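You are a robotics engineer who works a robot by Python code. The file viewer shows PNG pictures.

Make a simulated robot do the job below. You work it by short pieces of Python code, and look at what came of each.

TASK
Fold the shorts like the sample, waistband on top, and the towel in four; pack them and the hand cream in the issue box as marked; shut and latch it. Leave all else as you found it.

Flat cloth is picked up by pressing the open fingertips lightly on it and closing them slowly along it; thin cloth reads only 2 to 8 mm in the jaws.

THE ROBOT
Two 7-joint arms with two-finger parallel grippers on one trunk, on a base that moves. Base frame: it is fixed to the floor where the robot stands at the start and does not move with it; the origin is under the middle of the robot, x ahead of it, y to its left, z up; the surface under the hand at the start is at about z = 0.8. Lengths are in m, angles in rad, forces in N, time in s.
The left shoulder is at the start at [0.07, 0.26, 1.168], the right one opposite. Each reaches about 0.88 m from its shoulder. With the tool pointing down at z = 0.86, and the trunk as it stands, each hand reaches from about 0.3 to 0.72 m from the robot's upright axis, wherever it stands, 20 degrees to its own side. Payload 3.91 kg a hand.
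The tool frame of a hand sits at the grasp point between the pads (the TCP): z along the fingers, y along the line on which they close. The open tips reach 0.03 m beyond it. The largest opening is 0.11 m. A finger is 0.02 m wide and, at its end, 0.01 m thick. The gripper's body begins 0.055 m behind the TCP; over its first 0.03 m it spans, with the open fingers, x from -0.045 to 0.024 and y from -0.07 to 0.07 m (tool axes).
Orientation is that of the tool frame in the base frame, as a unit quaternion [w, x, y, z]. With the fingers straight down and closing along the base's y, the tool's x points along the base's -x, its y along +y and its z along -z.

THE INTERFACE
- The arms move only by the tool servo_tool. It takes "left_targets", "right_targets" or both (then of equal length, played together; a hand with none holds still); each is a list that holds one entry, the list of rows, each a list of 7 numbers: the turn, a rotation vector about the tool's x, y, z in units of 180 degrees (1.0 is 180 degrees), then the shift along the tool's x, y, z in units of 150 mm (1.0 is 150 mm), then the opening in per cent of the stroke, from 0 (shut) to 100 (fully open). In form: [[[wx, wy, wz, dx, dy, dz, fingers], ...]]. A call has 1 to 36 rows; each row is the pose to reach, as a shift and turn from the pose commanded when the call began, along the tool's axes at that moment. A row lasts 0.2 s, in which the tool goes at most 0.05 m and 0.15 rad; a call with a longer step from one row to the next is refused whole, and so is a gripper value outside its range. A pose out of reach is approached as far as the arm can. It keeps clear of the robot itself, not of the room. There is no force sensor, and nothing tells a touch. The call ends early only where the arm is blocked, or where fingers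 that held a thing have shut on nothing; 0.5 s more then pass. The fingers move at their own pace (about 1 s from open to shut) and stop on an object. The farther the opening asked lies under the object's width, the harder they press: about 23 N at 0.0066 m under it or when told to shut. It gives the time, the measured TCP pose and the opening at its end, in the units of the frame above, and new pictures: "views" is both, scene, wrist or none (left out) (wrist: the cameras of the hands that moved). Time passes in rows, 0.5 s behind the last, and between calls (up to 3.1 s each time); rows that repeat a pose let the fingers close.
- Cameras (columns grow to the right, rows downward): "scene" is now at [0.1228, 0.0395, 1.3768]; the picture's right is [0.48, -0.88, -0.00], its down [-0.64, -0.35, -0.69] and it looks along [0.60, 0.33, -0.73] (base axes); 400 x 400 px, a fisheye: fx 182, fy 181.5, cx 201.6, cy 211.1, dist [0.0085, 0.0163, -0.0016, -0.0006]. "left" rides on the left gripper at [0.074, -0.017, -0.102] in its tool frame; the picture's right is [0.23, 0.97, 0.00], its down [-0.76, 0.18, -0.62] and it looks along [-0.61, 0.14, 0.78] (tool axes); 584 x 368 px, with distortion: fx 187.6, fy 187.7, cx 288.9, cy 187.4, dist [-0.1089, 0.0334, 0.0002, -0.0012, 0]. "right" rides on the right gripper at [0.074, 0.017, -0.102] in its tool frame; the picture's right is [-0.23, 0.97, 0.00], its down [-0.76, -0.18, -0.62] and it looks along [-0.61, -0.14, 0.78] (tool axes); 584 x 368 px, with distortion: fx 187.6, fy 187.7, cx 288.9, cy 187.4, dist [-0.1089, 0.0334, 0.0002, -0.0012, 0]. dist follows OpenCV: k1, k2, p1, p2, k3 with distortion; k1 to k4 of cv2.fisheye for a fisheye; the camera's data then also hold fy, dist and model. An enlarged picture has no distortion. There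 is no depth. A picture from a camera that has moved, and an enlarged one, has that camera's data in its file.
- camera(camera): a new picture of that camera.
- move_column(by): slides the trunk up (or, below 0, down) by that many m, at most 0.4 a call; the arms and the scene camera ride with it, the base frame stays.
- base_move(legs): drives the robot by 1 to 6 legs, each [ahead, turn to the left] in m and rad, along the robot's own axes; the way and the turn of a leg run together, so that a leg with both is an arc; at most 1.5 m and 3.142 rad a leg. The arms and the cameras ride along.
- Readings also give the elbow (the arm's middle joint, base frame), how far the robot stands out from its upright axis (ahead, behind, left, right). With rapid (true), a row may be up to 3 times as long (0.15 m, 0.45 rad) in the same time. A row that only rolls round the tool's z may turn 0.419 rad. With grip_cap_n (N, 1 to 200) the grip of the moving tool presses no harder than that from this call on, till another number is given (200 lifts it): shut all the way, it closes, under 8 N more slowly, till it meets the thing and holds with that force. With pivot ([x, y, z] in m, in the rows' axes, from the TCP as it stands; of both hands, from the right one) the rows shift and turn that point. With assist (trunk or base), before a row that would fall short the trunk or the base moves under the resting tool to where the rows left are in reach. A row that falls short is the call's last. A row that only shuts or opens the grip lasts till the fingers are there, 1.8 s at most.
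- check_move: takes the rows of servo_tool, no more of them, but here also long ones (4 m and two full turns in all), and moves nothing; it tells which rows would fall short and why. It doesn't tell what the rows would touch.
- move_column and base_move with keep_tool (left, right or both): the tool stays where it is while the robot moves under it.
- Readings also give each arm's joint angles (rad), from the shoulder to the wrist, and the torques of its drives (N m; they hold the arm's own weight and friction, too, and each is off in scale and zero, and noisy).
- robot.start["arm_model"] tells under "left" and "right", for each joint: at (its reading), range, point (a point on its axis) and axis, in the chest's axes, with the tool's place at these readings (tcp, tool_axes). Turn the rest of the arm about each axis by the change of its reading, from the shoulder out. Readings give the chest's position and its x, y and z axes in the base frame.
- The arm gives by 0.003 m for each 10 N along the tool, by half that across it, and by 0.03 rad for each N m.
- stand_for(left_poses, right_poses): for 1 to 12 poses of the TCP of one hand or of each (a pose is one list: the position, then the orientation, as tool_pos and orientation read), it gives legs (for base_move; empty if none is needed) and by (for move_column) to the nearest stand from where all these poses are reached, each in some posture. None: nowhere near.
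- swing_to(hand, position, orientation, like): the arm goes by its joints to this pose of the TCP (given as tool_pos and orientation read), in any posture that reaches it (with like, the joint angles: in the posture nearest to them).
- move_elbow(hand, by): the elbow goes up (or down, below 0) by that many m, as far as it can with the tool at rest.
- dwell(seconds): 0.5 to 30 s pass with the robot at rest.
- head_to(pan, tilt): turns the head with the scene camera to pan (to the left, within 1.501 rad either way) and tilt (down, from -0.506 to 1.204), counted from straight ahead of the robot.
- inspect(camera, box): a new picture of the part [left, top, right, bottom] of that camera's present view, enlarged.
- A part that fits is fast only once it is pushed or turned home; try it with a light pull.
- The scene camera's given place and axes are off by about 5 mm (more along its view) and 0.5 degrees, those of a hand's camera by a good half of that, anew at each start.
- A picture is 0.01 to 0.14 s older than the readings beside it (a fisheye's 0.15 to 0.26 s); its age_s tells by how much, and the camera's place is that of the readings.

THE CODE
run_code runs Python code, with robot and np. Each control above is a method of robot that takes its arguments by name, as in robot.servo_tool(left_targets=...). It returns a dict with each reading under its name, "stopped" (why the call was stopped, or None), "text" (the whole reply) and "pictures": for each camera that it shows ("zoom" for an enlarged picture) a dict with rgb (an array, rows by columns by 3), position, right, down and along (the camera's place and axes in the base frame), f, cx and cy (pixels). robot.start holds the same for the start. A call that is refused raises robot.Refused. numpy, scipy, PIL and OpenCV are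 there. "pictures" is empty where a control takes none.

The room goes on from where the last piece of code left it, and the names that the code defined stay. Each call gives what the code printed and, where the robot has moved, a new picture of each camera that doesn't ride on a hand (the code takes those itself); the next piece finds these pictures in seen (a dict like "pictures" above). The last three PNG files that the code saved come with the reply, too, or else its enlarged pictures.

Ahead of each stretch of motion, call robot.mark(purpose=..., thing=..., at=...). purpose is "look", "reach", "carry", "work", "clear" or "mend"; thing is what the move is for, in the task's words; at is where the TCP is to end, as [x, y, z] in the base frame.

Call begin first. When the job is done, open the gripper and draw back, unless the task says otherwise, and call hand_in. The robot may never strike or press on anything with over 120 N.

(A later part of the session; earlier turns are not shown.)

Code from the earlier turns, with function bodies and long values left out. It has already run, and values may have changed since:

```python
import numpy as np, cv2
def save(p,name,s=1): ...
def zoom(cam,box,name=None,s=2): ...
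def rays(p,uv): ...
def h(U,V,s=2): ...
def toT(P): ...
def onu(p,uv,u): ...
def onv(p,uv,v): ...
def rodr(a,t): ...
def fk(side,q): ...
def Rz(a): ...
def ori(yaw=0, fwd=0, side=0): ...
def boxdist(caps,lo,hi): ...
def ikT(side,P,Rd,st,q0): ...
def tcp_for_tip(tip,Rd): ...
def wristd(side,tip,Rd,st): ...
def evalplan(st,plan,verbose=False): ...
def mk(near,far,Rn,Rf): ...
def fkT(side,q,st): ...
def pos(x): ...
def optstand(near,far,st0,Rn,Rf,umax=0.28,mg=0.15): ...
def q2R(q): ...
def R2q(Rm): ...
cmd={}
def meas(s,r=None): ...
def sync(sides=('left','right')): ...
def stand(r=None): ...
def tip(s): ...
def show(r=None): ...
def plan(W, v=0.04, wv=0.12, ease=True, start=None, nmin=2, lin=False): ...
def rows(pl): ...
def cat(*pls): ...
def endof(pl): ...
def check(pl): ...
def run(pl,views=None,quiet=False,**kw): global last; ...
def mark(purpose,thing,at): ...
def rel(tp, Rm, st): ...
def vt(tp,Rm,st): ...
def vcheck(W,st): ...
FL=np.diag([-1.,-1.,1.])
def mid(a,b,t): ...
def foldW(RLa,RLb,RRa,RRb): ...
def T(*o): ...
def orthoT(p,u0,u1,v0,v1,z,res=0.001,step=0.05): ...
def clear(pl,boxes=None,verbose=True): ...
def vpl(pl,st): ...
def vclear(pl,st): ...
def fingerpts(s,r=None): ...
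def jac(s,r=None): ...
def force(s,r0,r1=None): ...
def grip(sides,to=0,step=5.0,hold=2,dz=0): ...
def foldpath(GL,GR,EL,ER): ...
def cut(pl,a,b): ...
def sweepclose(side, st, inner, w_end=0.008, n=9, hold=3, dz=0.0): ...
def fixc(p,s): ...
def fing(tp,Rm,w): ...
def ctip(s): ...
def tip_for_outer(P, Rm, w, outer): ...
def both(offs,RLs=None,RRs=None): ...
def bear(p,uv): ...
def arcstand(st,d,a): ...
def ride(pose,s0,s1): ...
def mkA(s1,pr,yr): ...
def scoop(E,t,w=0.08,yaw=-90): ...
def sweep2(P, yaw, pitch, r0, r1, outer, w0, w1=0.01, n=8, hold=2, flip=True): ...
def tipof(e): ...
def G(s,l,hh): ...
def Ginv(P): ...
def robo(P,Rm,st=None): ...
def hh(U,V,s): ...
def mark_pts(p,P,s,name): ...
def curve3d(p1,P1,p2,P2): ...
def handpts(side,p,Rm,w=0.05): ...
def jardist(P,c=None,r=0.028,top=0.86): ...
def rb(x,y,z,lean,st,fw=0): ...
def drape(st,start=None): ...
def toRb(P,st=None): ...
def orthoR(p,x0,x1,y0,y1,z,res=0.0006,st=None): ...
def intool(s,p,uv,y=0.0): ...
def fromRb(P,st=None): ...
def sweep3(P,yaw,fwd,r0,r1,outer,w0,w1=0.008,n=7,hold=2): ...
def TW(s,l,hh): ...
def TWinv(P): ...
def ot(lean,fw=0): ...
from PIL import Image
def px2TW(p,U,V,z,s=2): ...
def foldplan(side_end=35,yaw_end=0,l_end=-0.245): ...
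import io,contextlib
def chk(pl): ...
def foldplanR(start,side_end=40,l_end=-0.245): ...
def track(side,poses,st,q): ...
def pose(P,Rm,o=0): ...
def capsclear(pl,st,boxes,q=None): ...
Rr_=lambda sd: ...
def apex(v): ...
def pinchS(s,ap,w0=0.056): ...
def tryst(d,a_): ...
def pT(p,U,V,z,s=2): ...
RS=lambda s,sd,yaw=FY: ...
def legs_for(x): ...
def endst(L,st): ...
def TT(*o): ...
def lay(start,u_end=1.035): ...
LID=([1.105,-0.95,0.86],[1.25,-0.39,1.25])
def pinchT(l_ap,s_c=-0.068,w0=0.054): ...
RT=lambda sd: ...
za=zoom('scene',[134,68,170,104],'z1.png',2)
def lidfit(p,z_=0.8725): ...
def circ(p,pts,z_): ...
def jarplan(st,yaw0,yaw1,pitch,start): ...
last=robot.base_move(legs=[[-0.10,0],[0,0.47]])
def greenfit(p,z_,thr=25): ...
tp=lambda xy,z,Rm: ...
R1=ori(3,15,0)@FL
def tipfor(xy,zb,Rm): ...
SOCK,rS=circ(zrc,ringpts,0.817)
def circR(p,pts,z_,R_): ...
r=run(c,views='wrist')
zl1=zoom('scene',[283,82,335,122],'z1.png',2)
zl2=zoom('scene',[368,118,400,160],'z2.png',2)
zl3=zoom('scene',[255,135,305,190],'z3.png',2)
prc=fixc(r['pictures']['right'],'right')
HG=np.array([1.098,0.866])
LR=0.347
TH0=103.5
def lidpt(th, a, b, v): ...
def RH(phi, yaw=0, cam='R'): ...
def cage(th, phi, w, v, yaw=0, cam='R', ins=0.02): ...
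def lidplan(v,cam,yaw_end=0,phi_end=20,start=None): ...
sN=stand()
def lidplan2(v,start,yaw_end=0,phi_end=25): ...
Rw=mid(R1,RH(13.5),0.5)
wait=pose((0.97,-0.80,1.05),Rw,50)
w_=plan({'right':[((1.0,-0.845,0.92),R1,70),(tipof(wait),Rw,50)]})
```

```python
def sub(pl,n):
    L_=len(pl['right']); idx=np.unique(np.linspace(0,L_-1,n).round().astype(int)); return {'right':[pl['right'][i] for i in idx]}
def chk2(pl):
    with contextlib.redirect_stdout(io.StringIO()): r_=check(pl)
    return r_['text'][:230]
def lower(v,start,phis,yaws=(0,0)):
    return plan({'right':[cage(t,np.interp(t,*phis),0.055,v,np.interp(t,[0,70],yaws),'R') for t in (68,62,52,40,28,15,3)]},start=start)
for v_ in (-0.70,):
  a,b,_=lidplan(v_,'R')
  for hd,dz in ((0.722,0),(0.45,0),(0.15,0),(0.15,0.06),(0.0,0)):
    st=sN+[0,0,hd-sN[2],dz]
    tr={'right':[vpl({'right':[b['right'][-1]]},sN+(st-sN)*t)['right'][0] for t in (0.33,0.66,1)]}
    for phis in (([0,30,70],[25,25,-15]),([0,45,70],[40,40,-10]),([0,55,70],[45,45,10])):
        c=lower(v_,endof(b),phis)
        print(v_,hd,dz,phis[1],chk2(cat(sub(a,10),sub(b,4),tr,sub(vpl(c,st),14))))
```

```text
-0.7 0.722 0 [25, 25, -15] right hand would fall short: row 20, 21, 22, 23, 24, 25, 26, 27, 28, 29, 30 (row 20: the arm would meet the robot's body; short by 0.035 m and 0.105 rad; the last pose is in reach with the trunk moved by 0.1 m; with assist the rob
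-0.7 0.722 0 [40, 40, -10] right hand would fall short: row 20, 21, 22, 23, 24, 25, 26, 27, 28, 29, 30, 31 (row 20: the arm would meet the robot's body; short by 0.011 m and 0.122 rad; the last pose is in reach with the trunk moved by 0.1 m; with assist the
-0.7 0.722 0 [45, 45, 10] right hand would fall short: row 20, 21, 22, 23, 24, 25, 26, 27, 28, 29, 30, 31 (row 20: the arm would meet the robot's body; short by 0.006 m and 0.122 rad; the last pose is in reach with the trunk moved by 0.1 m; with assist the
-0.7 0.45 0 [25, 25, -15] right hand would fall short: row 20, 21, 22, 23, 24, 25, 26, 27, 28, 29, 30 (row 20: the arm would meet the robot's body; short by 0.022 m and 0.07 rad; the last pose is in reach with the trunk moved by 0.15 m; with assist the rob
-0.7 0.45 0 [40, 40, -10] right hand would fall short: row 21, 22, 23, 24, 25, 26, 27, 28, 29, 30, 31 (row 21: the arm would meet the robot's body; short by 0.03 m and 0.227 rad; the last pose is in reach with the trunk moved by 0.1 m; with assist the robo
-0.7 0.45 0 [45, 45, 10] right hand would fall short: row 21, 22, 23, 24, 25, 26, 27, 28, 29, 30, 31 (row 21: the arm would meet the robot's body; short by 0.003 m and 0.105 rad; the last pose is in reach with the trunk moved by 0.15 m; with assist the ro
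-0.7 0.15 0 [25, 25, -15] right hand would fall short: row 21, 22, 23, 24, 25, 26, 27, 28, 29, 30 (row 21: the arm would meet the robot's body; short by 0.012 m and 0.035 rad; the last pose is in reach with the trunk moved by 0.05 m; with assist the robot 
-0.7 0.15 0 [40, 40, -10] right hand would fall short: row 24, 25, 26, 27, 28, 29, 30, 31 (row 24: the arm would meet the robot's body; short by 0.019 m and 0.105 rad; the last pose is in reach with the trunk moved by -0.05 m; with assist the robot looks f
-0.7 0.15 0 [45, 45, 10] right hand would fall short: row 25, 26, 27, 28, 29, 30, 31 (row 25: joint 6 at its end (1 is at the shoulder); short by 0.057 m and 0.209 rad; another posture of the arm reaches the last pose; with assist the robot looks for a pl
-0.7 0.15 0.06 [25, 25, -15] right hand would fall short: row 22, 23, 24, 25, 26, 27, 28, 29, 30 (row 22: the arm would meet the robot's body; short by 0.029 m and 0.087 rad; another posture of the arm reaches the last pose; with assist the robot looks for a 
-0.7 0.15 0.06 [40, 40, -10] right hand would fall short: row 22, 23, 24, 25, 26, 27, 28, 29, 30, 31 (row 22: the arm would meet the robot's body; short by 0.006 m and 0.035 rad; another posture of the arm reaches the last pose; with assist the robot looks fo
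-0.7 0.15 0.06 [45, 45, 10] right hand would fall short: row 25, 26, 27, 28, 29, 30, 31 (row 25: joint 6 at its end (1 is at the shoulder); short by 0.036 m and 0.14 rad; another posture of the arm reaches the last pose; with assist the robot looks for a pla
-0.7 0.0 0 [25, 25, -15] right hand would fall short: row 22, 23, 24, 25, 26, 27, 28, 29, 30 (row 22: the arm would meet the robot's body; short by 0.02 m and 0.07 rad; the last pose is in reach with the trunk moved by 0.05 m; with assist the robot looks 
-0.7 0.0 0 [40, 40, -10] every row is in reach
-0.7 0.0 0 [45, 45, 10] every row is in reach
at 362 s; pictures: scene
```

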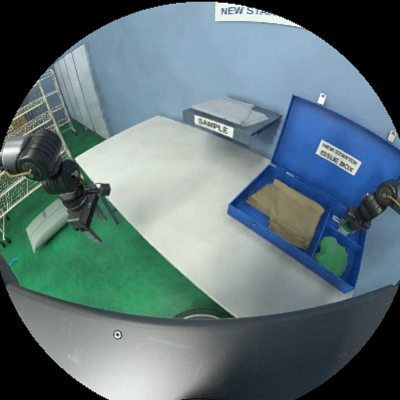

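```python
for v_ in (-0.66,-0.71,-0.76):
  a,b,_=lidplan(v_,'R')
  for hd in (0.15,0.05,-0.05):
    st=sN+[0,0,hd-sN[2],0]
    tr={'right':[vpl({'right':[b['right'][-1]]},sN+(st-sN)*t)['right'][0] for t in (0.33,0.66,1)]}
    out=[]
    for ye in (0,12,24):
      for phis in (([0,45,70],[35,35,-10]),([0,50,70],[45,45,-10])):
        c=plan({'right':[cage(t,np.interp(t,*phis),0.055,v_,np.interp(t,[0,45,70],[ye,ye,0]),'R') for t in (68,62,52,40,28,15,3)]},start=endof(b))
        t=chk2(cat(sub(a,10),sub(b,4),tr,sub(vpl(c,st),14))); out.append('OK' if 'every' in t else t[29:36]+t[t.find('(row')+8:][:14])
    print(v_,hd,out)
```

```text
-0.66 0.15 ['row 22, the arm would', 'row 25, joint 6 at it', 'row 25, joint 6 at it', 'row 25, joint 6 at it', 'OK', 'row 25, joint 6 at it']
-0.66 0.05 ['row 29, the arm would', 'OK', 'OK', 'OK', 'OK', 'OK']
-0.66 -0.05 ['row 29, the arm would', 'OK', 'OK', 'OK', 'OK', 'OK']
-0.71 0.15 ['row 22, the arm would', 'row 24, joint 6 at it', 'row 25, joint 6 at it', 'row 25, joint 6 at it', 'OK', 'row 25, joint 6 at it']
-0.71 0.05 ['row 25, the arm would', 'row 25, joint 6 at it', 'OK', 'OK', 'OK', 'OK']
-0.71 -0.05 ['row 30, the arm would', 'OK', 'OK', 'OK', 'OK', 'OK']
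-0.76 0.15 ['row 24, joint 6 at it', 'row 24, joint 6 at it', 'row 25, joint 6 at it', 'row 25, joint 6 at it', 'row 25, joint 6 at it', 'row 25, joint 6 at it']
-0.76 0.05 ['row 31  the arm would', 'OK', 'OK', 'OK', 'OK', 'OK']
-0.76 -0.05 ['OK', 'OK', 'OK', 'OK', 'OK', 'OK']
at 362 s; pictures: scene
```

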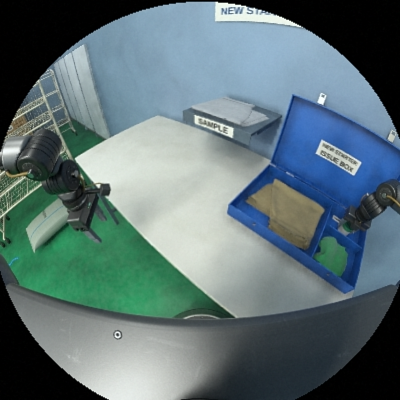

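```python
VL=-0.68; R0=RH(TH0-90,0,'R')
e=cmd['right']; c1={'right':[(e[0]+[0,0,0.0015],e[1],70.)]}
c2=plan({'right':[(ctip('right')+[-0.008,0,0.05],R1,70),((0.99,-0.83,0.95),mid(R1,R0,0.08),68)]},v=0.03,start=endof(c1))
c3=plan({'right':[((1.01,-0.775,1.085),mid(R1,R0,0.55),50),(lidpt(TH0,LR-0.002,-0.055,VL),R0,40)]},start=endof(c2),wv=0.14)
rr=check(cat(c1,c2,c3))
def liddist(P,th=TH0):
    t=np.radians(th); d=P[:,[0,2]]-HG; a_=-d[:,0]*np.cos(t)+d[:,1]*np.sin(t); b_=d[:,0]*np.sin(t)+d[:,1]*np.cos(t)
    Q=np.c_[a_,b_,P[:,1]]; return np.linalg.norm(Q-np.clip(Q,[0,0,-0.948],[LR,0.034,-0.393]),axis=1).min()
print([round(liddist(handpts('right',p_,R_,o_*0.0011)),3) for p_,R_,o_ in cat(c1,c2,c3)['right']])
mark('clear','hand cream',c2['right'][-1][0])
r=run(cat(c1,c2),views='wrist'); save(r['pictures']['right'],'r.png',2)
zs=zoom('scene',[222,160,372,300],'z2.png',2)
```

```text
23 rows: every row is in reach
[np.float64(0.039), np.float64(0.041), np.float64(0.049), np.float64(0.059), np.float64(0.074), np.float64(0.088), np.float64(0.1), np.float64(0.103), np.float64(0.107), np.float64(0.118), np.float64(0.119), np.float64(0.121), np.float64(0.122), np.float64(0.123), np.float64(0.124), np.float64(0.124), np.float64(0.121), np.float64(0.113), np.float64(0.102), np.float64(0.088), np.float64(0.073), np.float64(0.061), np.float64(0.055)]
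t 364.2 stopped None stand [ 0.2649 -0.6838  0.722   1.1716]
  left tip [ 0.3519 -0.2019  0.9404] err [-0.1  0.  -0.2] z [ 0.04 -0.04 -1.  ] y [-0.69 -0.73 -0.  ] w 0.0672 el [ 0.14 -0.09  1.32]
    q [ 2.21  0.84 -2.22  2.4  -1.12  0.18 -1.58] tq [15.75, -3.68, 5.56, -1.06, 0.07, 0.02, 0.04]
  right tip [ 0.9902 -0.8309  0.9492] err [ 0.3 -0.9 -0.8] z [ 0.32  0.08 -0.94] y [-0.04 -0.99 -0.1 ] w 0.074 el [ 0.79 -1.06  1.21]
    q [ 2.17  1.43 -2.04  1.91 -1.47 -0.15 -0.34] tq [9.14, -9.44, 8.76, -0.93, 0.31, -0.38, -0.02]
1.61 times; it has an f, cx and cy of its own 292.9 (400, 400, 3)
at 364 s; pictures: scene, r.png, z2.png
```

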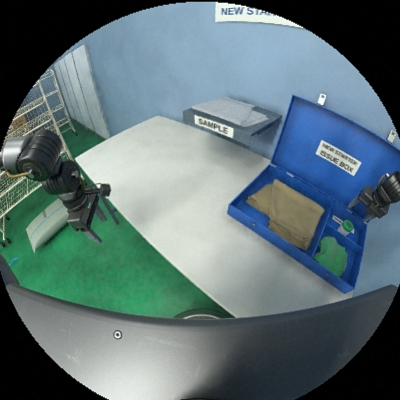

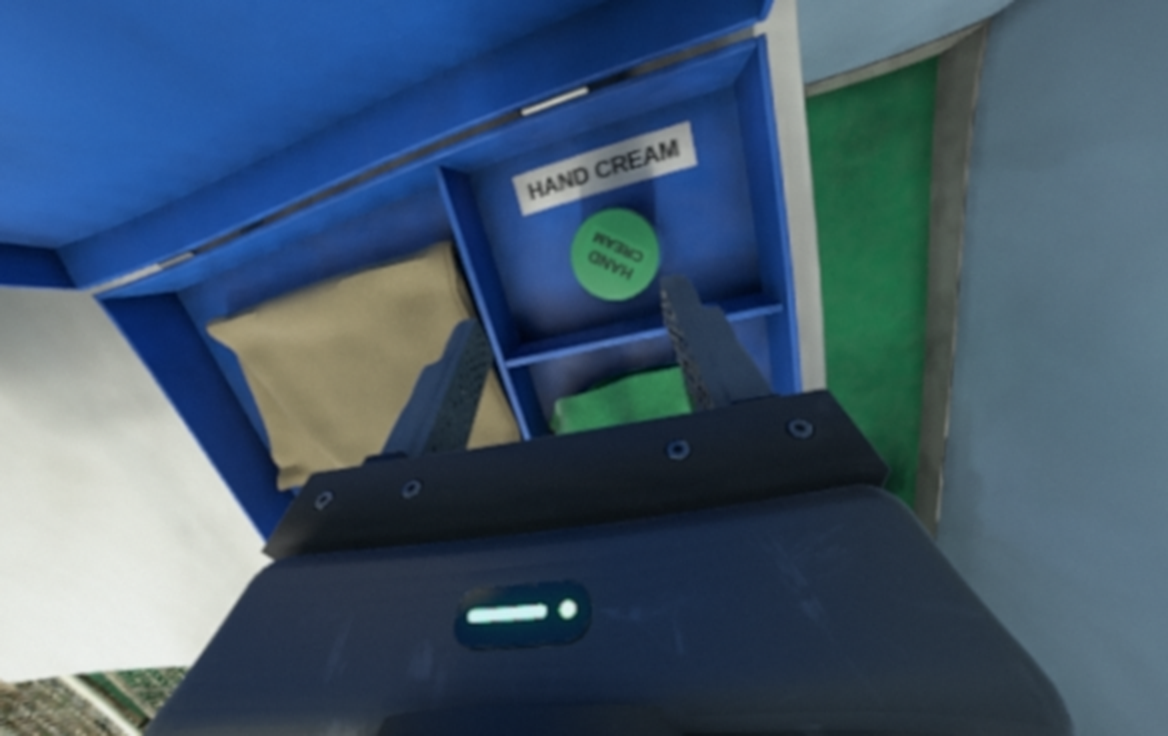

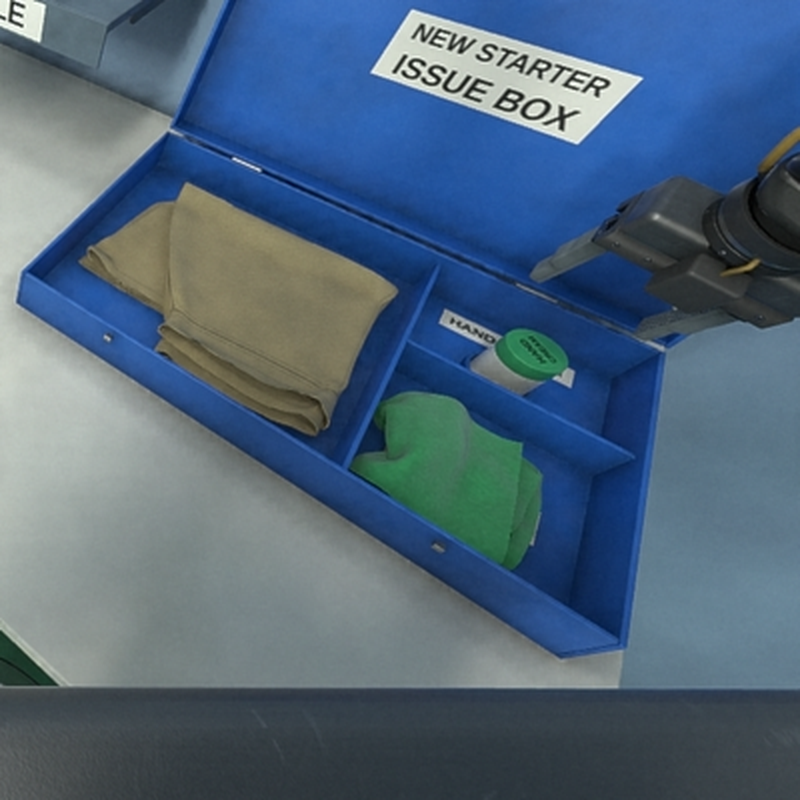

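```python
zt=zoom('scene',[310,232,352,280],'z1.png',2)
zsm=zoom('scene',[183,92,283,145],'z2.png',2)
zsh=zoom('scene',[238,172,330,255],'z3.png',2)
```

```text
4.82 times; it has an f, cx and cy of its own 876.4 (400, 400, 3)
3.22 times; it has an f, cx and cy of its own 586.3 (400, 400, 3)
3.33 times; it has an f, cx and cy of its own 606.6 (400, 400, 3)
at 364 s; pictures: z1.png, z2.png, z3.png
```

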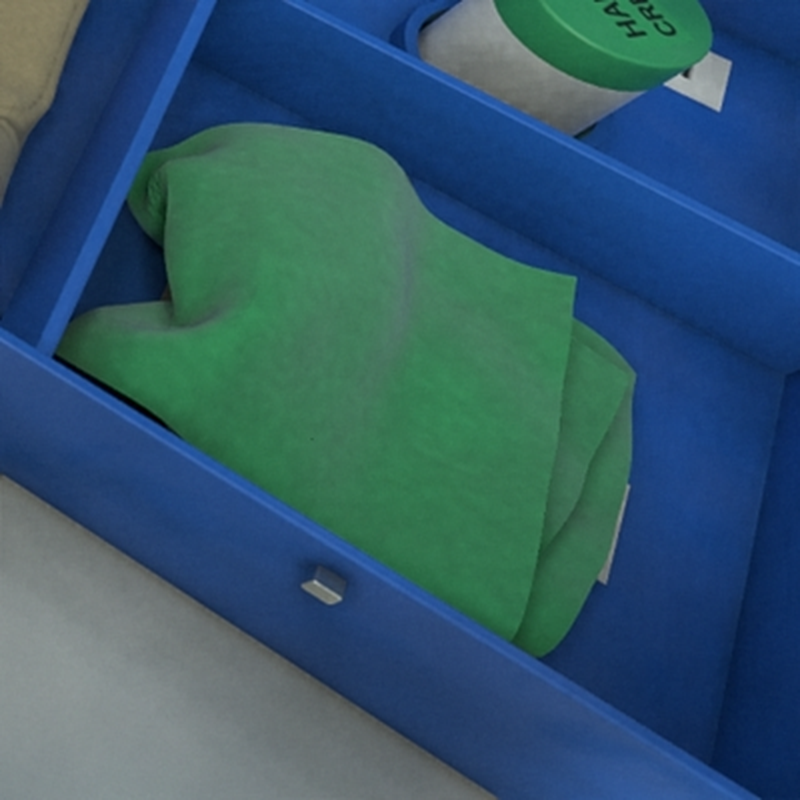

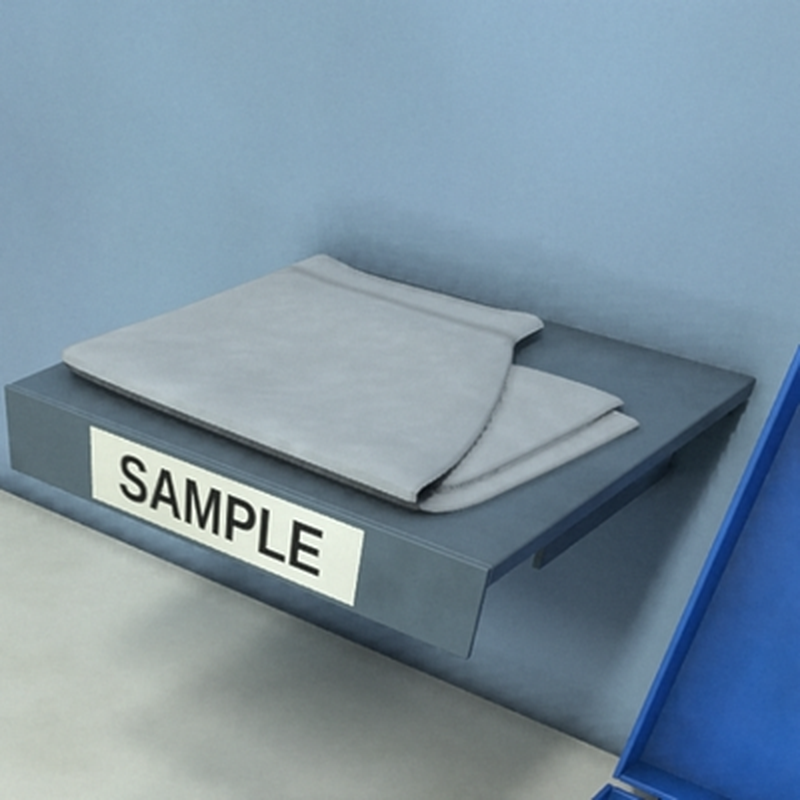

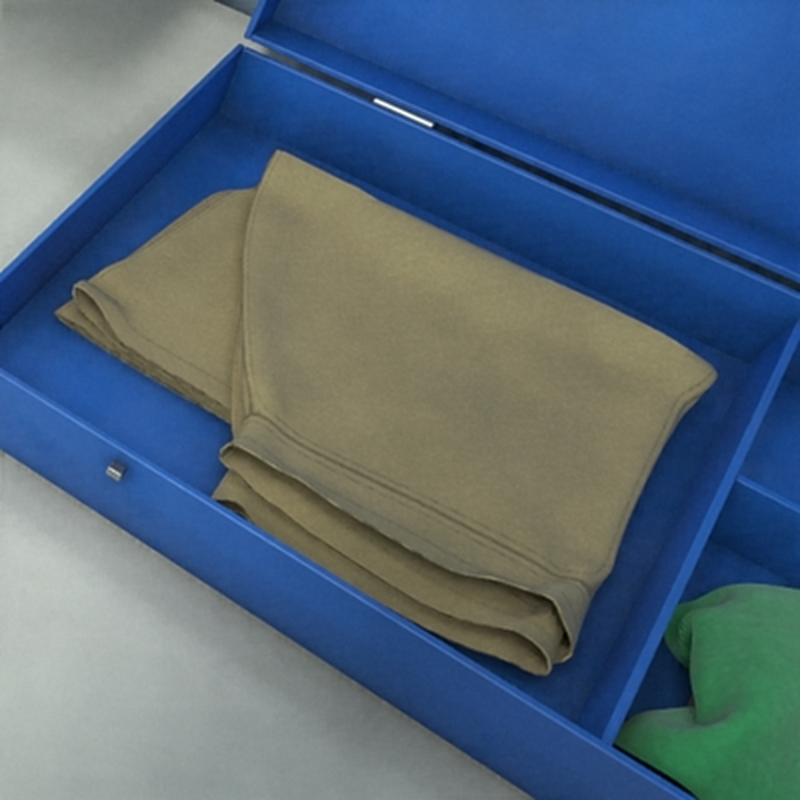

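```python
RSm=ori(3,8,0)@FL
c=plan({'right':[((0.93,-0.845,0.925),mid(cmd['right'][1],RSm,0.6),30),((0.868,-0.858,0.872),RSm,3)]},v=0.03)
c2=plan({'right':[((0.868,-0.86,0.817),RSm,3),((0.868,-0.882,0.817),RSm,3)]},v=0.02,start=endof(c))
rr=check(cat(c,c2)); clear(cat(c,c2),[LID])
if 'every' in rr['text']:
    mark('work','towel',(0.865,-0.882,0.847))
    r=run(c,views='wrist'); save(r['pictures']['right'],'r.png',2)
    prc=fixc(r['pictures']['right'],'right')
    im=orthoT(prc,0.74,0.97,-0.96,-0.72,0.822,res=0.0003,step=0.02); (im if hasattr(im,'save') else Image.fromarray(im)).save('o1.png')
    zt=zoom('right',[185,70,365,190],'z1.png',2)
```

```text
13 rows: right hand would fall short: row 5 (row 5: joint 3, 5 at its end (1 is at the shoulder); short by 0.029 m and 0.035 rad; another posture of the arm reaches the last pose; with assist the robot looks for a place from which the rows are in reach)
ik err 0.0058 arms 0.4 at 0 boxes [0.066] at [0] of 13
at 364 s; pictures: scene
```

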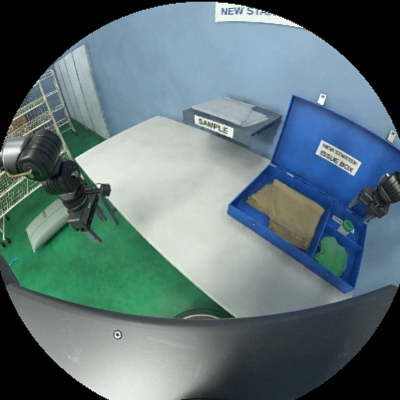

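```python
for pit,sd in ((8,6),(2,6),(0,0),(0,10),(-5,8)):
    RSm=ori(3,pit,sd)@FL
    c=plan({'right':[((0.935,-0.845,0.915),mid(cmd['right'][1],RSm,0.75),30),((0.868,-0.858,0.868),RSm,3)]},v=0.03)
    c2=plan({'right':[((0.868,-0.86,0.817),RSm,3),((0.868,-0.882,0.817),RSm,3)]},v=0.02,start=endof(c))
    t=chk2(cat(c,c2)); print(pit,sd,t[:120])
    if 'every' in t: break
if 'every' in t:
    clear(cat(c,c2),[LID]); print(min(jardist(handpts('right',p_[0],p_[1],p_[2]*0.0011),SOCK,0.027,0.862) for p_ in c['right']))
    mark('work','towel',(0.865,-0.882,0.847))
    r=run(c,views='wrist'); save(r['pictures']['right'],'r.png',2)
    prc=fixc(r['pictures']['right'],'right')
    im=orthoT(prc,0.74,0.97,-0.96,-0.72,0.822,res=0.0003,step=0.02); (im if hasattr(im,'save') else Image.fromarray(im)).save('o1.png')
    zt=zoom('right',[185,70,365,190],'z1.png',2)
```

```text
8 6 right hand would fall short: row 5, 6, 7 (row 5: joint 3, 5 at its end (1 is at the shoulder); short by 0.02 m and 0.017
2 6 every row is in reach
ik err 0.0022 arms 0.4 at 0 boxes [0.063] at [0] of 13
0.06442049582438722
t 366.4 stopped None stand [ 0.2646 -0.6836  0.722   1.1722]
  left tip [ 0.3518 -0.2018  0.9404] err [-0.2  0.2 -0.2] z [ 0.04 -0.04 -1.  ] y [-0.69 -0.73 -0.  ] w 0.0672 el [ 0.14 -0.09  1.32]
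    q [ 2.21  0.84 -2.22  2.4  -1.12  0.18 -1.58] tq [15.47, -4.34, 5.07, -1.48, 0.13, 0.02, 0.01]
  right tip [ 0.868  -0.8585  0.8678] err [ 0.  -0.3 -0.2] z [ 0.03  0.1  -0.99] y [ 0.05 -0.99 -0.1 ] w 0.0086 el [ 0.76 -1.1   1.17]
    q [ 2.34  1.59 -2.35  2.12 -1.46 -0.02 -0.37] tq [5.89, -11.18, 7.65, -0.06, 0.2, -0.18, -0.05]
2.90 times; it has an f, cx and cy of its own 544.9 (372, 584, 3)
at 366 s; pictures: scene, r.png, o1.png, z1.png
```

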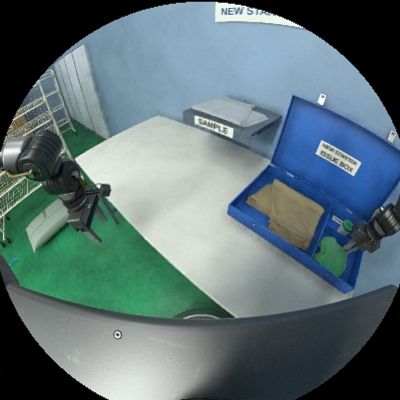

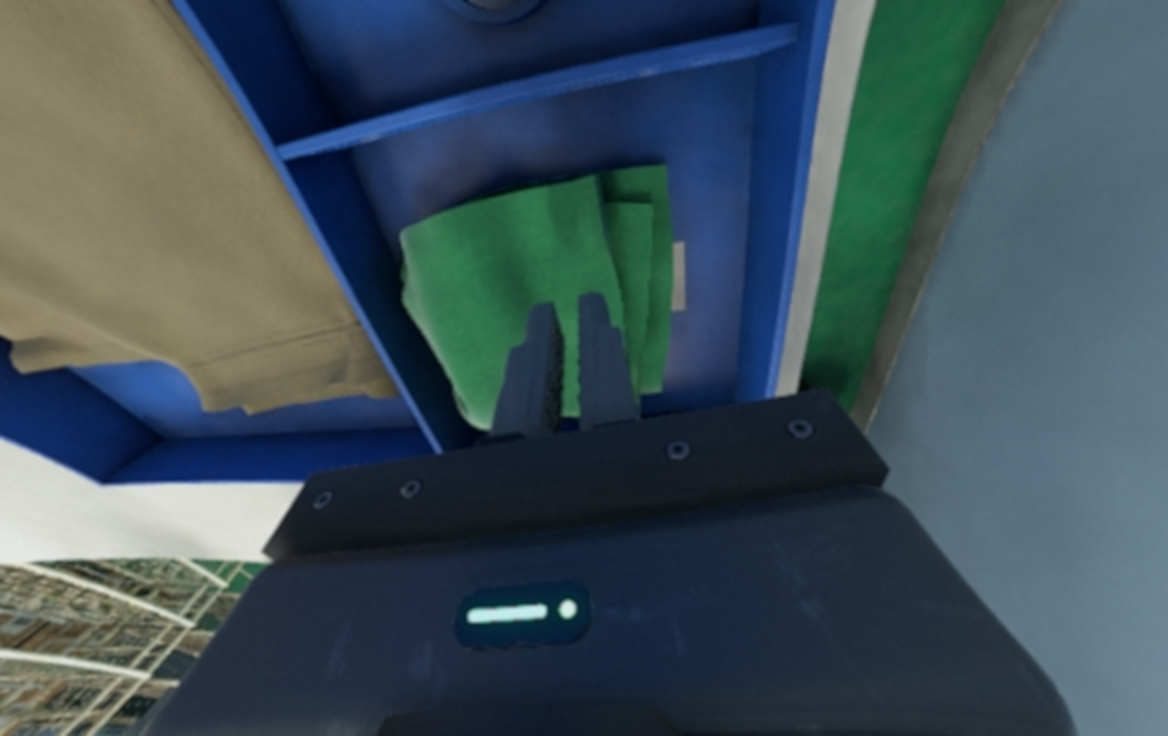

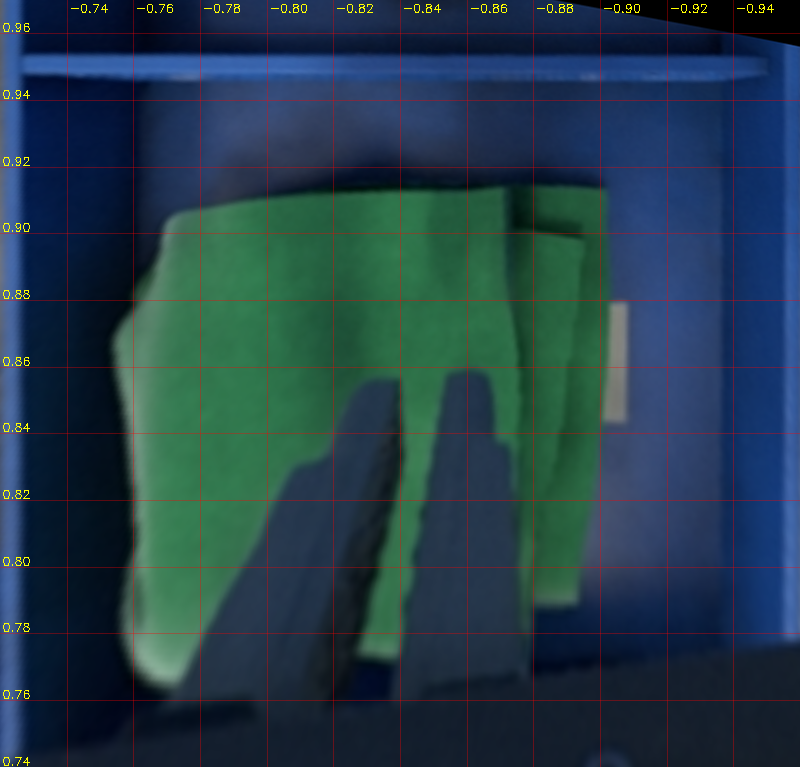

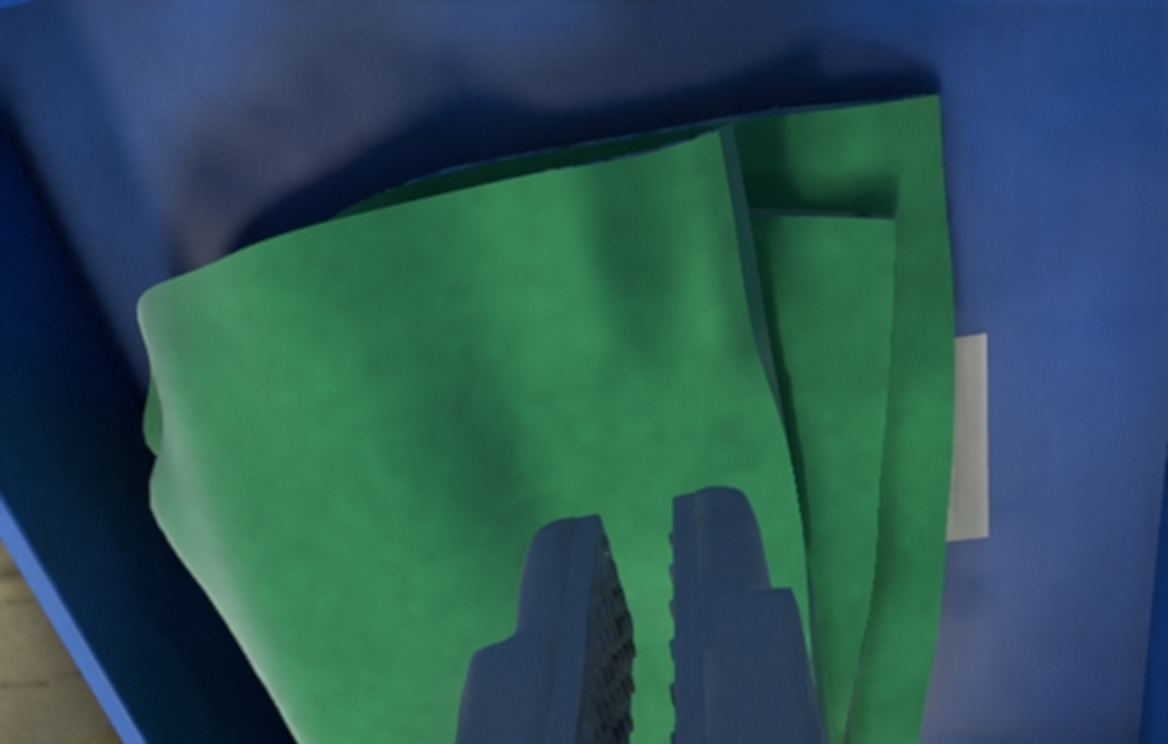

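```python
r0=last
c=plan({'right':[((0.872,-0.856,0.8178),RSm,3)]},v=0.018)
c2=plan({'right':[((0.872,-0.877,0.8178),RSm,3)]},v=0.008,start=endof(c))
c3=plan({'right':[((0.874,-0.872,0.872),RSm,3)]},v=0.025,start=endof(c2))
check(cat(c,c2,c3))
r=run(cat(c,c2),views='wrist'); print(force('right',r0)); save(r['pictures']['right'],'r0.png',2)
r=run(c3,views='wrist')
prc=fixc(r['pictures']['right'],'right')
im=orthoT(prc,0.74,0.97,-0.96,-0.72,0.822,res=0.0003,step=0.02); (im if hasattr(im,'save') else Image.fromarray(im)).save('o1.png')
zt=zoom('scene',[310,232,352,280],'z1.png',2)
```

```text
15 rows: every row is in reach
t 368.8 stopped None stand [ 0.2641 -0.6832  0.722   1.1731]
  left tip [ 0.3513 -0.2014  0.9401] err [-0.7  0.6 -0.5] z [ 0.04 -0.04 -1.  ] y [-0.69 -0.73 -0.  ] w 0.0672 el [ 0.14 -0.09  1.32]
    q [ 2.21  0.84 -2.22  2.4  -1.12  0.17 -1.58] tq [15.57, -3.74, 5.23, -0.99, 0.0, 0.08, 0.03]
  right tip [ 0.8722 -0.876   0.8192] err [0.2 0.9 1.4] z [ 0.03  0.11 -0.99] y [ 0.05 -0.99 -0.11] w 0.0035 el [ 0.75 -1.11  1.16]
    q [ 2.07  1.62 -2.28  2.04 -1.28 -0.09 -0.5 ] tq [2.88, -6.3, 5.91, -0.08, -0.86, -0.33, -0.03]
[3.7 7.3 2. ]
t 370.4 stopped None stand [ 0.2645 -0.6836  0.722   1.1741]
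  left tip [ 0.3516 -0.2018  0.9404] err [-0.4  0.2 -0.2] z [ 0.04 -0.04 -1.  ] y [-0.69 -0.73 -0.  ] w 0.0672 el [ 0.14 -0.09  1.32]
    q [ 2.2   0.84 -2.21  2.4  -1.12  0.17 -1.58] tq [15.32, -4.05, 4.92, -1.63, 0.27, 0.02, -0.02]
  right tip [ 0.874  -0.8726  0.8722] err [-0.  -0.6  0.2] z [ 0.03  0.1  -0.99] y [ 0.05 -0.99 -0.1 ] w 0.0032 el [ 0.75 -1.11  1.17]
    q [ 1.88  1.62 -1.89  2.08 -1.46 -0.   -0.43] tq [5.99, -5.09, 7.82, -0.47, 0.3, -0.22, -0.09]
4.82 times; it has an f, cx and cy of its own 876.4 (400, 400, 3)
at 370 s; pictures: scene, r0.png, o1.png, z1.png
```

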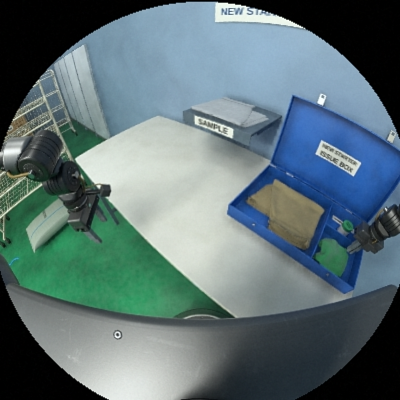

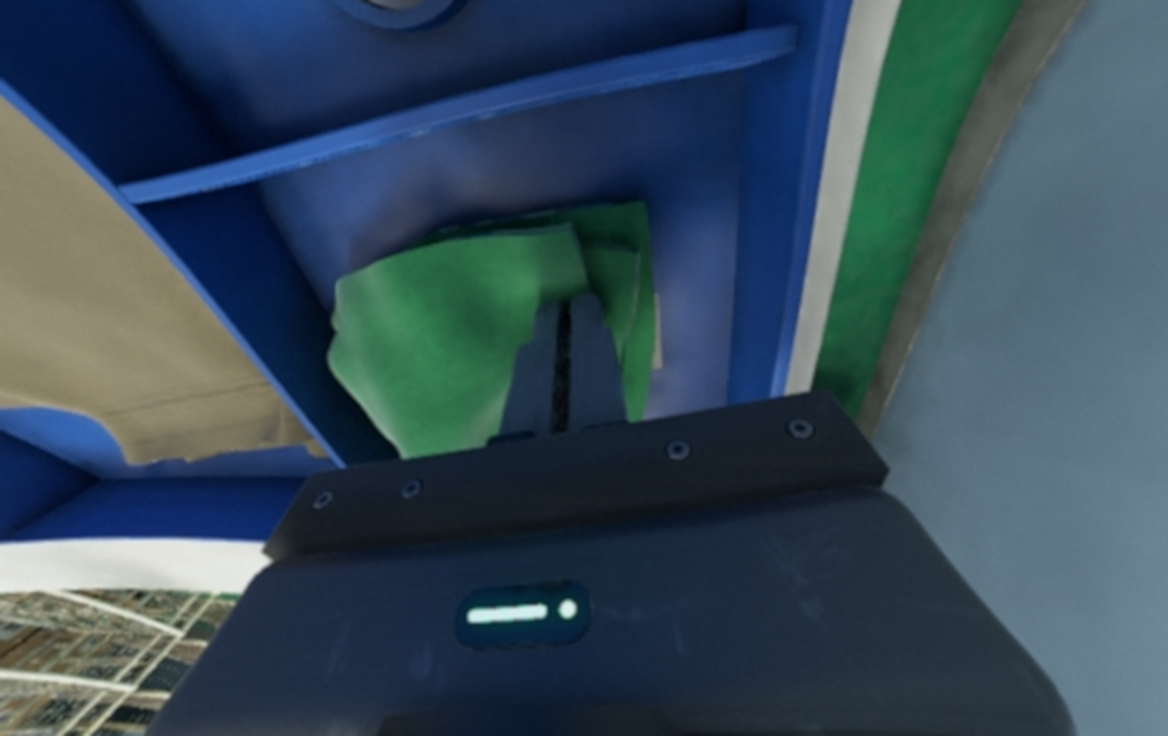

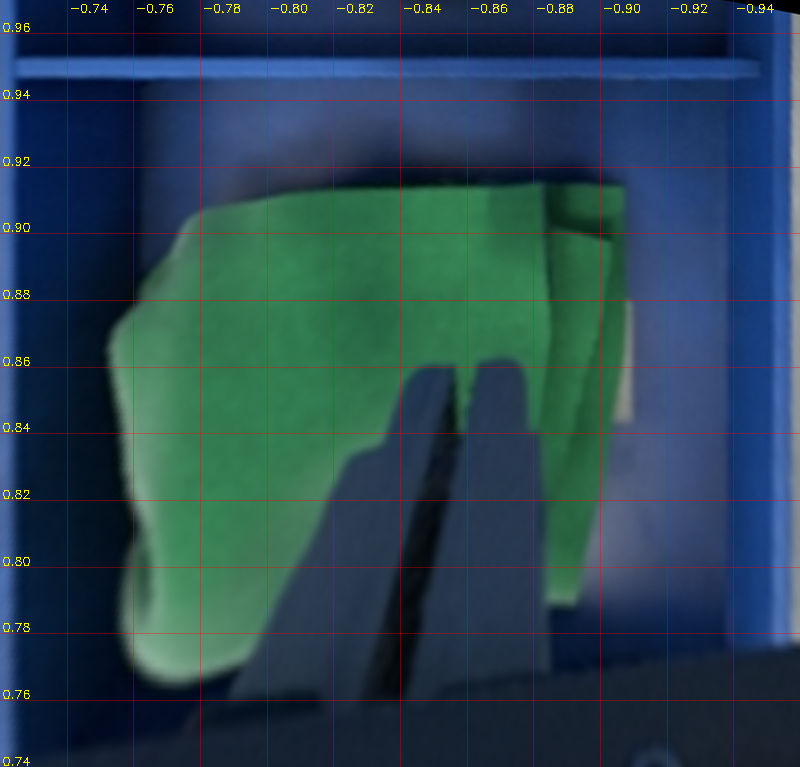

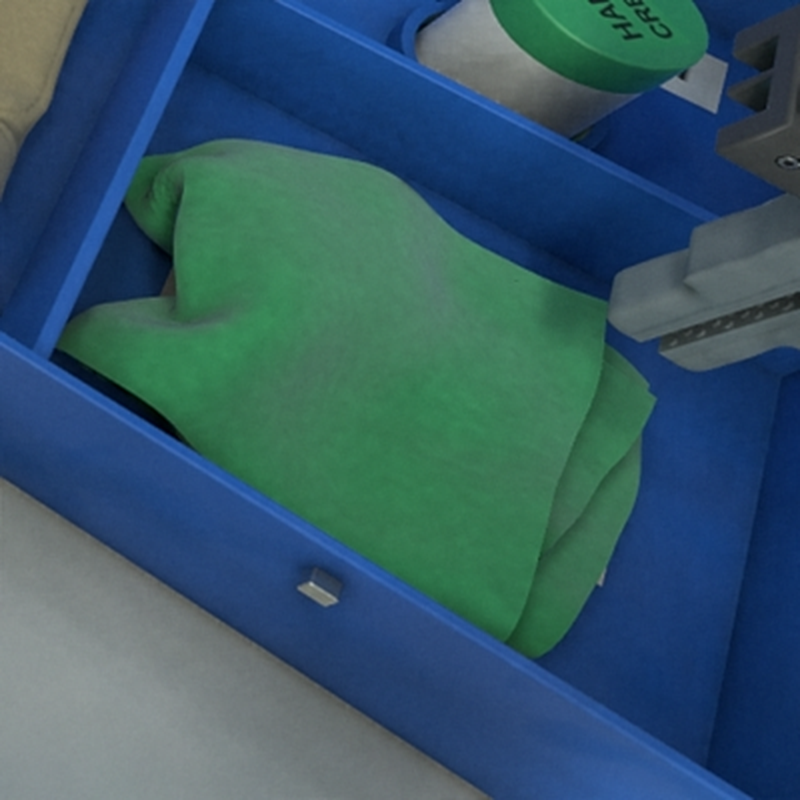

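```python
pre=lidpt(TH0,LR-0.002,-0.055,VL)
for w1,f1,w2,f2 in (((0.93,-0.83,0.95),0.1,(1.01,-0.76,1.09),0.55),((0.95,-0.82,0.94),0.05,(1.03,-0.74,1.08),0.5),((0.95,-0.80,0.94),0.05,(1.03,-0.70,1.07),0.45),((0.93,-0.76,0.95),0.05,(1.03,-0.68,1.09),0.5)):
    c3=plan({'right':[(w1,mid(RSm,R0,f1),15),(w2,mid(RSm,R0,f2),30),(pre,R0,40)]},wv=0.14,v=0.042)
    t=chk2(c3); dmin=min(liddist(handpts('right',p_,R_,o_*0.0011)) for p_,R_,o_ in c3['right']); print(t[:140],dmin)
    if 'every' in t and dmin>0.03: break
if 'every' in t and dmin>0.03:
    clear(c3)
    mark('reach','issue box lid',lidpt(TH0,LR-0.002,-0.01,VL))
    r=run(c3,views='wrist'); save(r['pictures']['right'],'r.png',2)
    zs=zoom('scene',[290,70,395,175],'z1.png',2)
```

```text
every row is in reach 0.054999999999999674
ik err 0.0002 arms 0.4 at 0 boxes [0.294] at [16] of 17
t 376.3 stopped None stand [ 0.2645 -0.6836  0.722   1.1725]
  left tip [ 0.3516 -0.2017  0.9404] err [-0.4  0.3 -0.2] z [ 0.04 -0.04 -1.  ] y [-0.69 -0.73 -0.  ] w 0.0672 el [ 0.14 -0.09  1.32]
    q [ 2.2   0.85 -2.21  2.4  -1.13  0.18 -1.58] tq [15.29, -3.9, 4.87, -1.7, 0.13, 0.0, 0.0]
  right tip [ 1.1258 -0.6807  1.2136] err [ 0.7 -0.7 -0.7] z [ 0.97  0.   -0.23] y [-0.23  0.   -0.97] w 0.0437 el [ 0.79 -0.89  1.39]
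    q [-0.61  2.39  0.55  1.82 -1.14 -0.77  1.56] tq [16.1, 9.34, 6.73, -4.74, 0.08, -1.23, -0.07]
1.14 times; it has an f, cx and cy of its own 207.7 (400, 400, 3)
at 376 s; pictures: scene, r.png, z1.png
```

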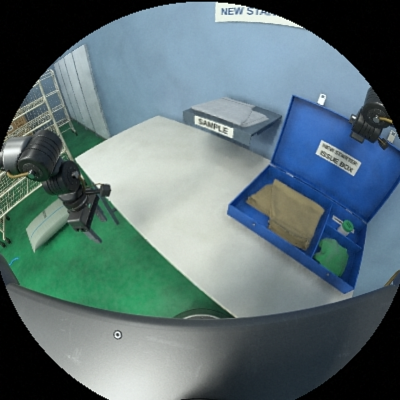

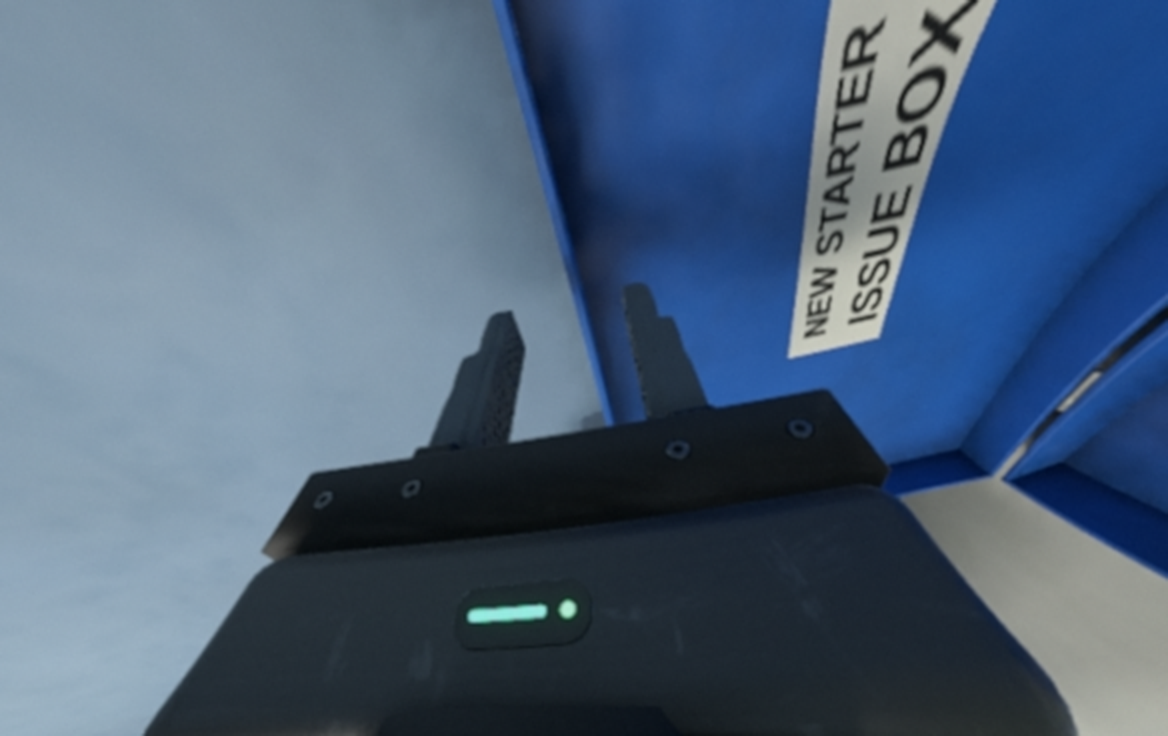

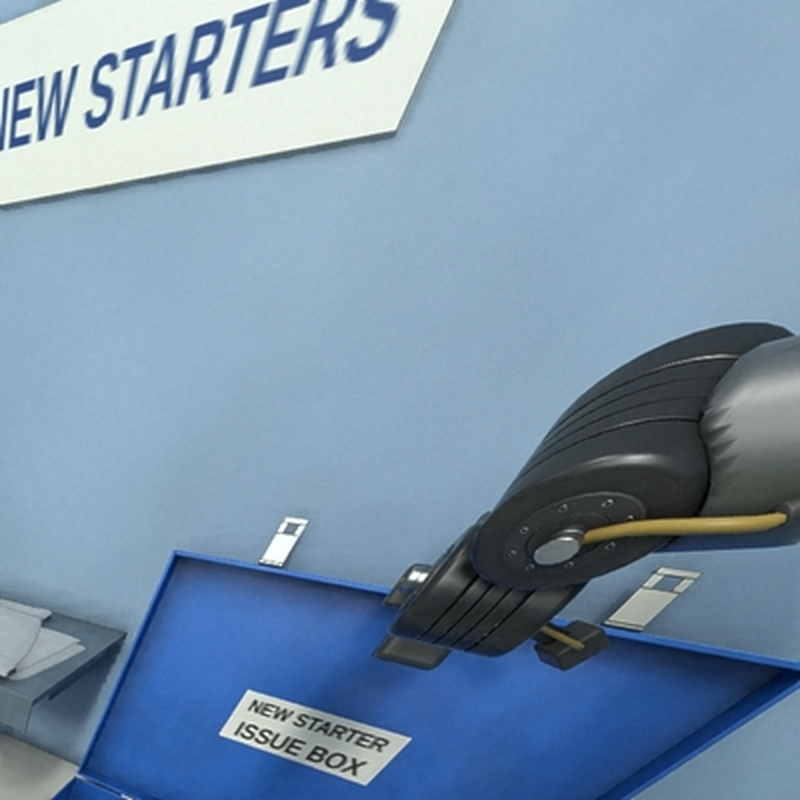

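```python
prc=fixc(r['pictures']['right'],'right')
# rim edge of the skirt as a line along v: intersect the hand camera's plane with the scene camera's
def planeof(p,pts):
    D=np.array([toT(rays(p,h(*q))[0]) for q in pts]); o=toT(p['position']); d=D[:,[0,2]]/D[:,[0]]; return o[[0,2]],d[:,1]
o1,m1=planeof(prc,[(507,20),(541,150),(570,270),(604,410)]); o2,m2=planeof(zl1,[(250,424),(400,452),(700,508)])
print(o1,m1.round(4),o2,m2.round(4))
m1=m1.mean(); m2=m2.mean()
for u_ in (1.17,1.175,1.18,1.185): print(u_,round(o1[1]+m1*(u_-o1[0]),4),round(o2[1]+m2*(u_-o2[0]),4))
print('hinge L',onv(prc,h(1000,478),-0.396).round(4),'panel corner',onv(prc,h(962,449),-0.398).round(4),'hasp',onv(prc,h(596,420),-0.527).round(4))
sN=stand()
def rest(v_,hd,ye=14,phis=([0,45,70],[38,38,-10])):
    a=plan({'right':[(lidpt(TH0,LR-0.002,0.02,v_),R0,40)]})
    b=plan({'right':[(lidpt(t,LR-0.002,0.02,v_),RH(t-90,0,'R'),0) for t in (95,85,75,70)]},start=endof(a))
    st=sN+[0,0,hd-sN[2],0]
    tr={'right':[vpl({'right':[b['right'][-1]]},sN+(st-sN)*t)['right'][0] for t in (0.2,0.4,0.6,0.8,1)]}
    c=plan({'right':[cage(t,np.interp(t,*phis),0.075,v_,np.interp(t,[0,45,70],[ye,ye,0]),'R') for t in (68,62,52,40,28,15,3)]},start=endof(b))
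    return cat(sub(a,2),sub(b,6),tr,sub(vpl(c,st),18))
for hd in (0.3,0.15,-0.03):
    for v_ in (-0.68,-0.76): print(hd,v_,chk2(rest(v_,hd)))
```

```text
[0.9934 1.2245] [-0.1256 -0.1251 -0.1187 -0.1103] [0.3597 1.3723] [-0.1998 -0.2002 -0.2009]
1.17 1.2033 1.21
1.175 1.2027 1.209
1.18 1.2021 1.208
1.185 1.2015 1.207
hinge L [ 1.103  -0.396   0.8653] panel corner [ 1.1381 -0.398   0.864 ] hasp [ 1.2229 -0.527   1.2081]
0.3 -0.68 right hand would fall short: row 6, 7, 8, 9, 10, 11, 12, 13, 14, 15, 16, 17, 18, 19, 20, 21, 22, 23, 24, 25, 26, 27, 28, 29, 30 (row 6: joint 2, 5 at its end (1 is at the shoulder); short by 0.034 m and 0.105 rad; another posture 
0.3 -0.76 right hand would fall short: row 19, 20, 21, 22, 23, 24, 25, 26, 27, 28, 29, 30 (row 19: joint 1, 5 at its end (1 is at the shoulder); short by 0.009 m and 0.087 rad; another posture of the arm reaches the last pose; with assist t
0.15 -0.68 right hand would fall short: row 6, 7, 8, 9, 10, 11, 12, 13, 14, 15, 16, 17, 18, 19, 20, 21, 22, 23, 24, 25, 26, 27, 28, 29, 30 (row 6: joint 2, 5 at its end (1 is at the shoulder); short by 0.034 m and 0.105 rad; the last pose is
0.15 -0.76 right hand would fall short: row 12, 13, 14, 15, 16, 17, 18, 19, 20, 21, 22, 23, 24, 25, 26, 27, 28, 29, 30 (row 12: joint 1, 2 at its end (1 is at the shoulder); short by 0.015 m and 0.017 rad; another posture of the arm reaches 
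-0.03 -0.68 right hand would fall short: row 6, 7, 8, 9, 10, 11, 12, 13, 14, 15, 16, 17, 18, 19, 20, 21, 22, 23, 24, 25, 26, 27, 28, 29, 30 (row 6: joint 2, 5 at its end (1 is at the shoulder); short by 0.034 m and 0.105 rad; another posture 
-0.03 -0.76 right hand would fall short: row 11, 12, 13, 14, 15, 16, 17, 18, 19, 20, 21, 22, 23, 24, 25, 26, 27, 28, 29, 30 (row 11: joint 1, 2 at its end (1 is at the shoulder); short by 0.01 m and 0.017 rad; another posture of the arm reach
at 376 s; pictures: scene
```

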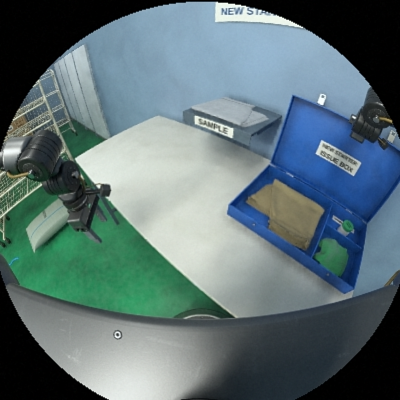

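```python
qn=np.array(last['right_joint angles'])
def tcpT(q,st):
    p,Rm,pts,_=fk('right',q); Rb=Rz(st[2]); return Rb@p+np.array([st[0],st[1],st[3]]),Rb@Rm
for S_,E_ in (((0.93,-0.80,1.20),(0.95,-0.78,1.21)),((0.93,-0.92,1.18),(0.95,-0.80,1.21)),((0.95,-1.0,1.15),(0.96,-0.82,1.2)),((0.95,-0.92,1.12),(0.96,-0.82,1.18))):
    pl=plan({'right':[(np.array(S_)+0.03*R0[:,2],R0,40)]})
    q=qn.copy()
    for p_ in pl['right']: q,e,_=ikT('right',p_[0],p_[1],sN,q)
    qe,e2,_=ikT('right',np.array(E_),R0,sN,np.array([1.7,0.9,-1.6,2.0,-1.0,-0.5,1.0]))
    Ps=np.array([tcpT(q+(qe-q)*t,sN)[0] for t in np.linspace(0,1,21)]); S0=np.array(S_);E0=np.array(E_); d=E0-S0
    dev=np.linalg.norm(Ps-(S0+np.clip((Ps-S0)@d/(d@d),0,1)[:,None]*d),axis=1).max()
    print(S_,chk2(pl)[:60],round(e,3),q.round(2),round(e2,3),qe.round(2),'dev',dev.round(3),'range',Ps.min(0).round(2),Ps.max(0).round(2))
```

```text
(0.93, -0.8, 1.2) right hand would fall short: row 7, 8 (row 7: joint 2, 4 at  0.03 [-0.21  2.4   0.23  2.48 -1.44 -0.78  2.12] 0.077 [ 0.26  1.93 -0.09  2.4  -0.99 -0.99  1.19] dev 0.049 range [ 0.96 -0.82  1.19] [ 0.99 -0.8   1.21]
(0.93, -0.92, 1.18) right hand would fall short: row 9, 10 (row 9: joint 4 at it 0.029 [ 1.36  1.88 -0.79  2.46 -1.44 -0.76  1.15] 0.024 [-0.12  2.47  0.05  2.41 -1.15 -0.79  1.92] dev 0.065 range [ 0.95 -0.97  1.19] [ 0.97 -0.8   1.24]
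(0.95, -1.0, 1.15) every row is in reach 0.0 [ 1.39  2.23 -1.26  2.37 -0.58 -0.76  0.52] 0.0 [-0.12  2.5  -0.08  2.48 -1.1  -0.92  1.98] dev 0.063 range [ 0.94 -1.01  1.15] [ 0.96 -0.82  1.23]
(0.95, -0.92, 1.12) every row is in reach 0.0 [ 1.02  2.01 -1.03  2.49 -0.78 -1.08  0.92] 0.002 [-0.2   2.54 -0.13  2.49 -1.05 -0.99  2.04] dev 0.062 range [ 0.95 -0.95  1.12] [ 0.96 -0.82  1.2 ]
at 376 s; pictures: scene
```

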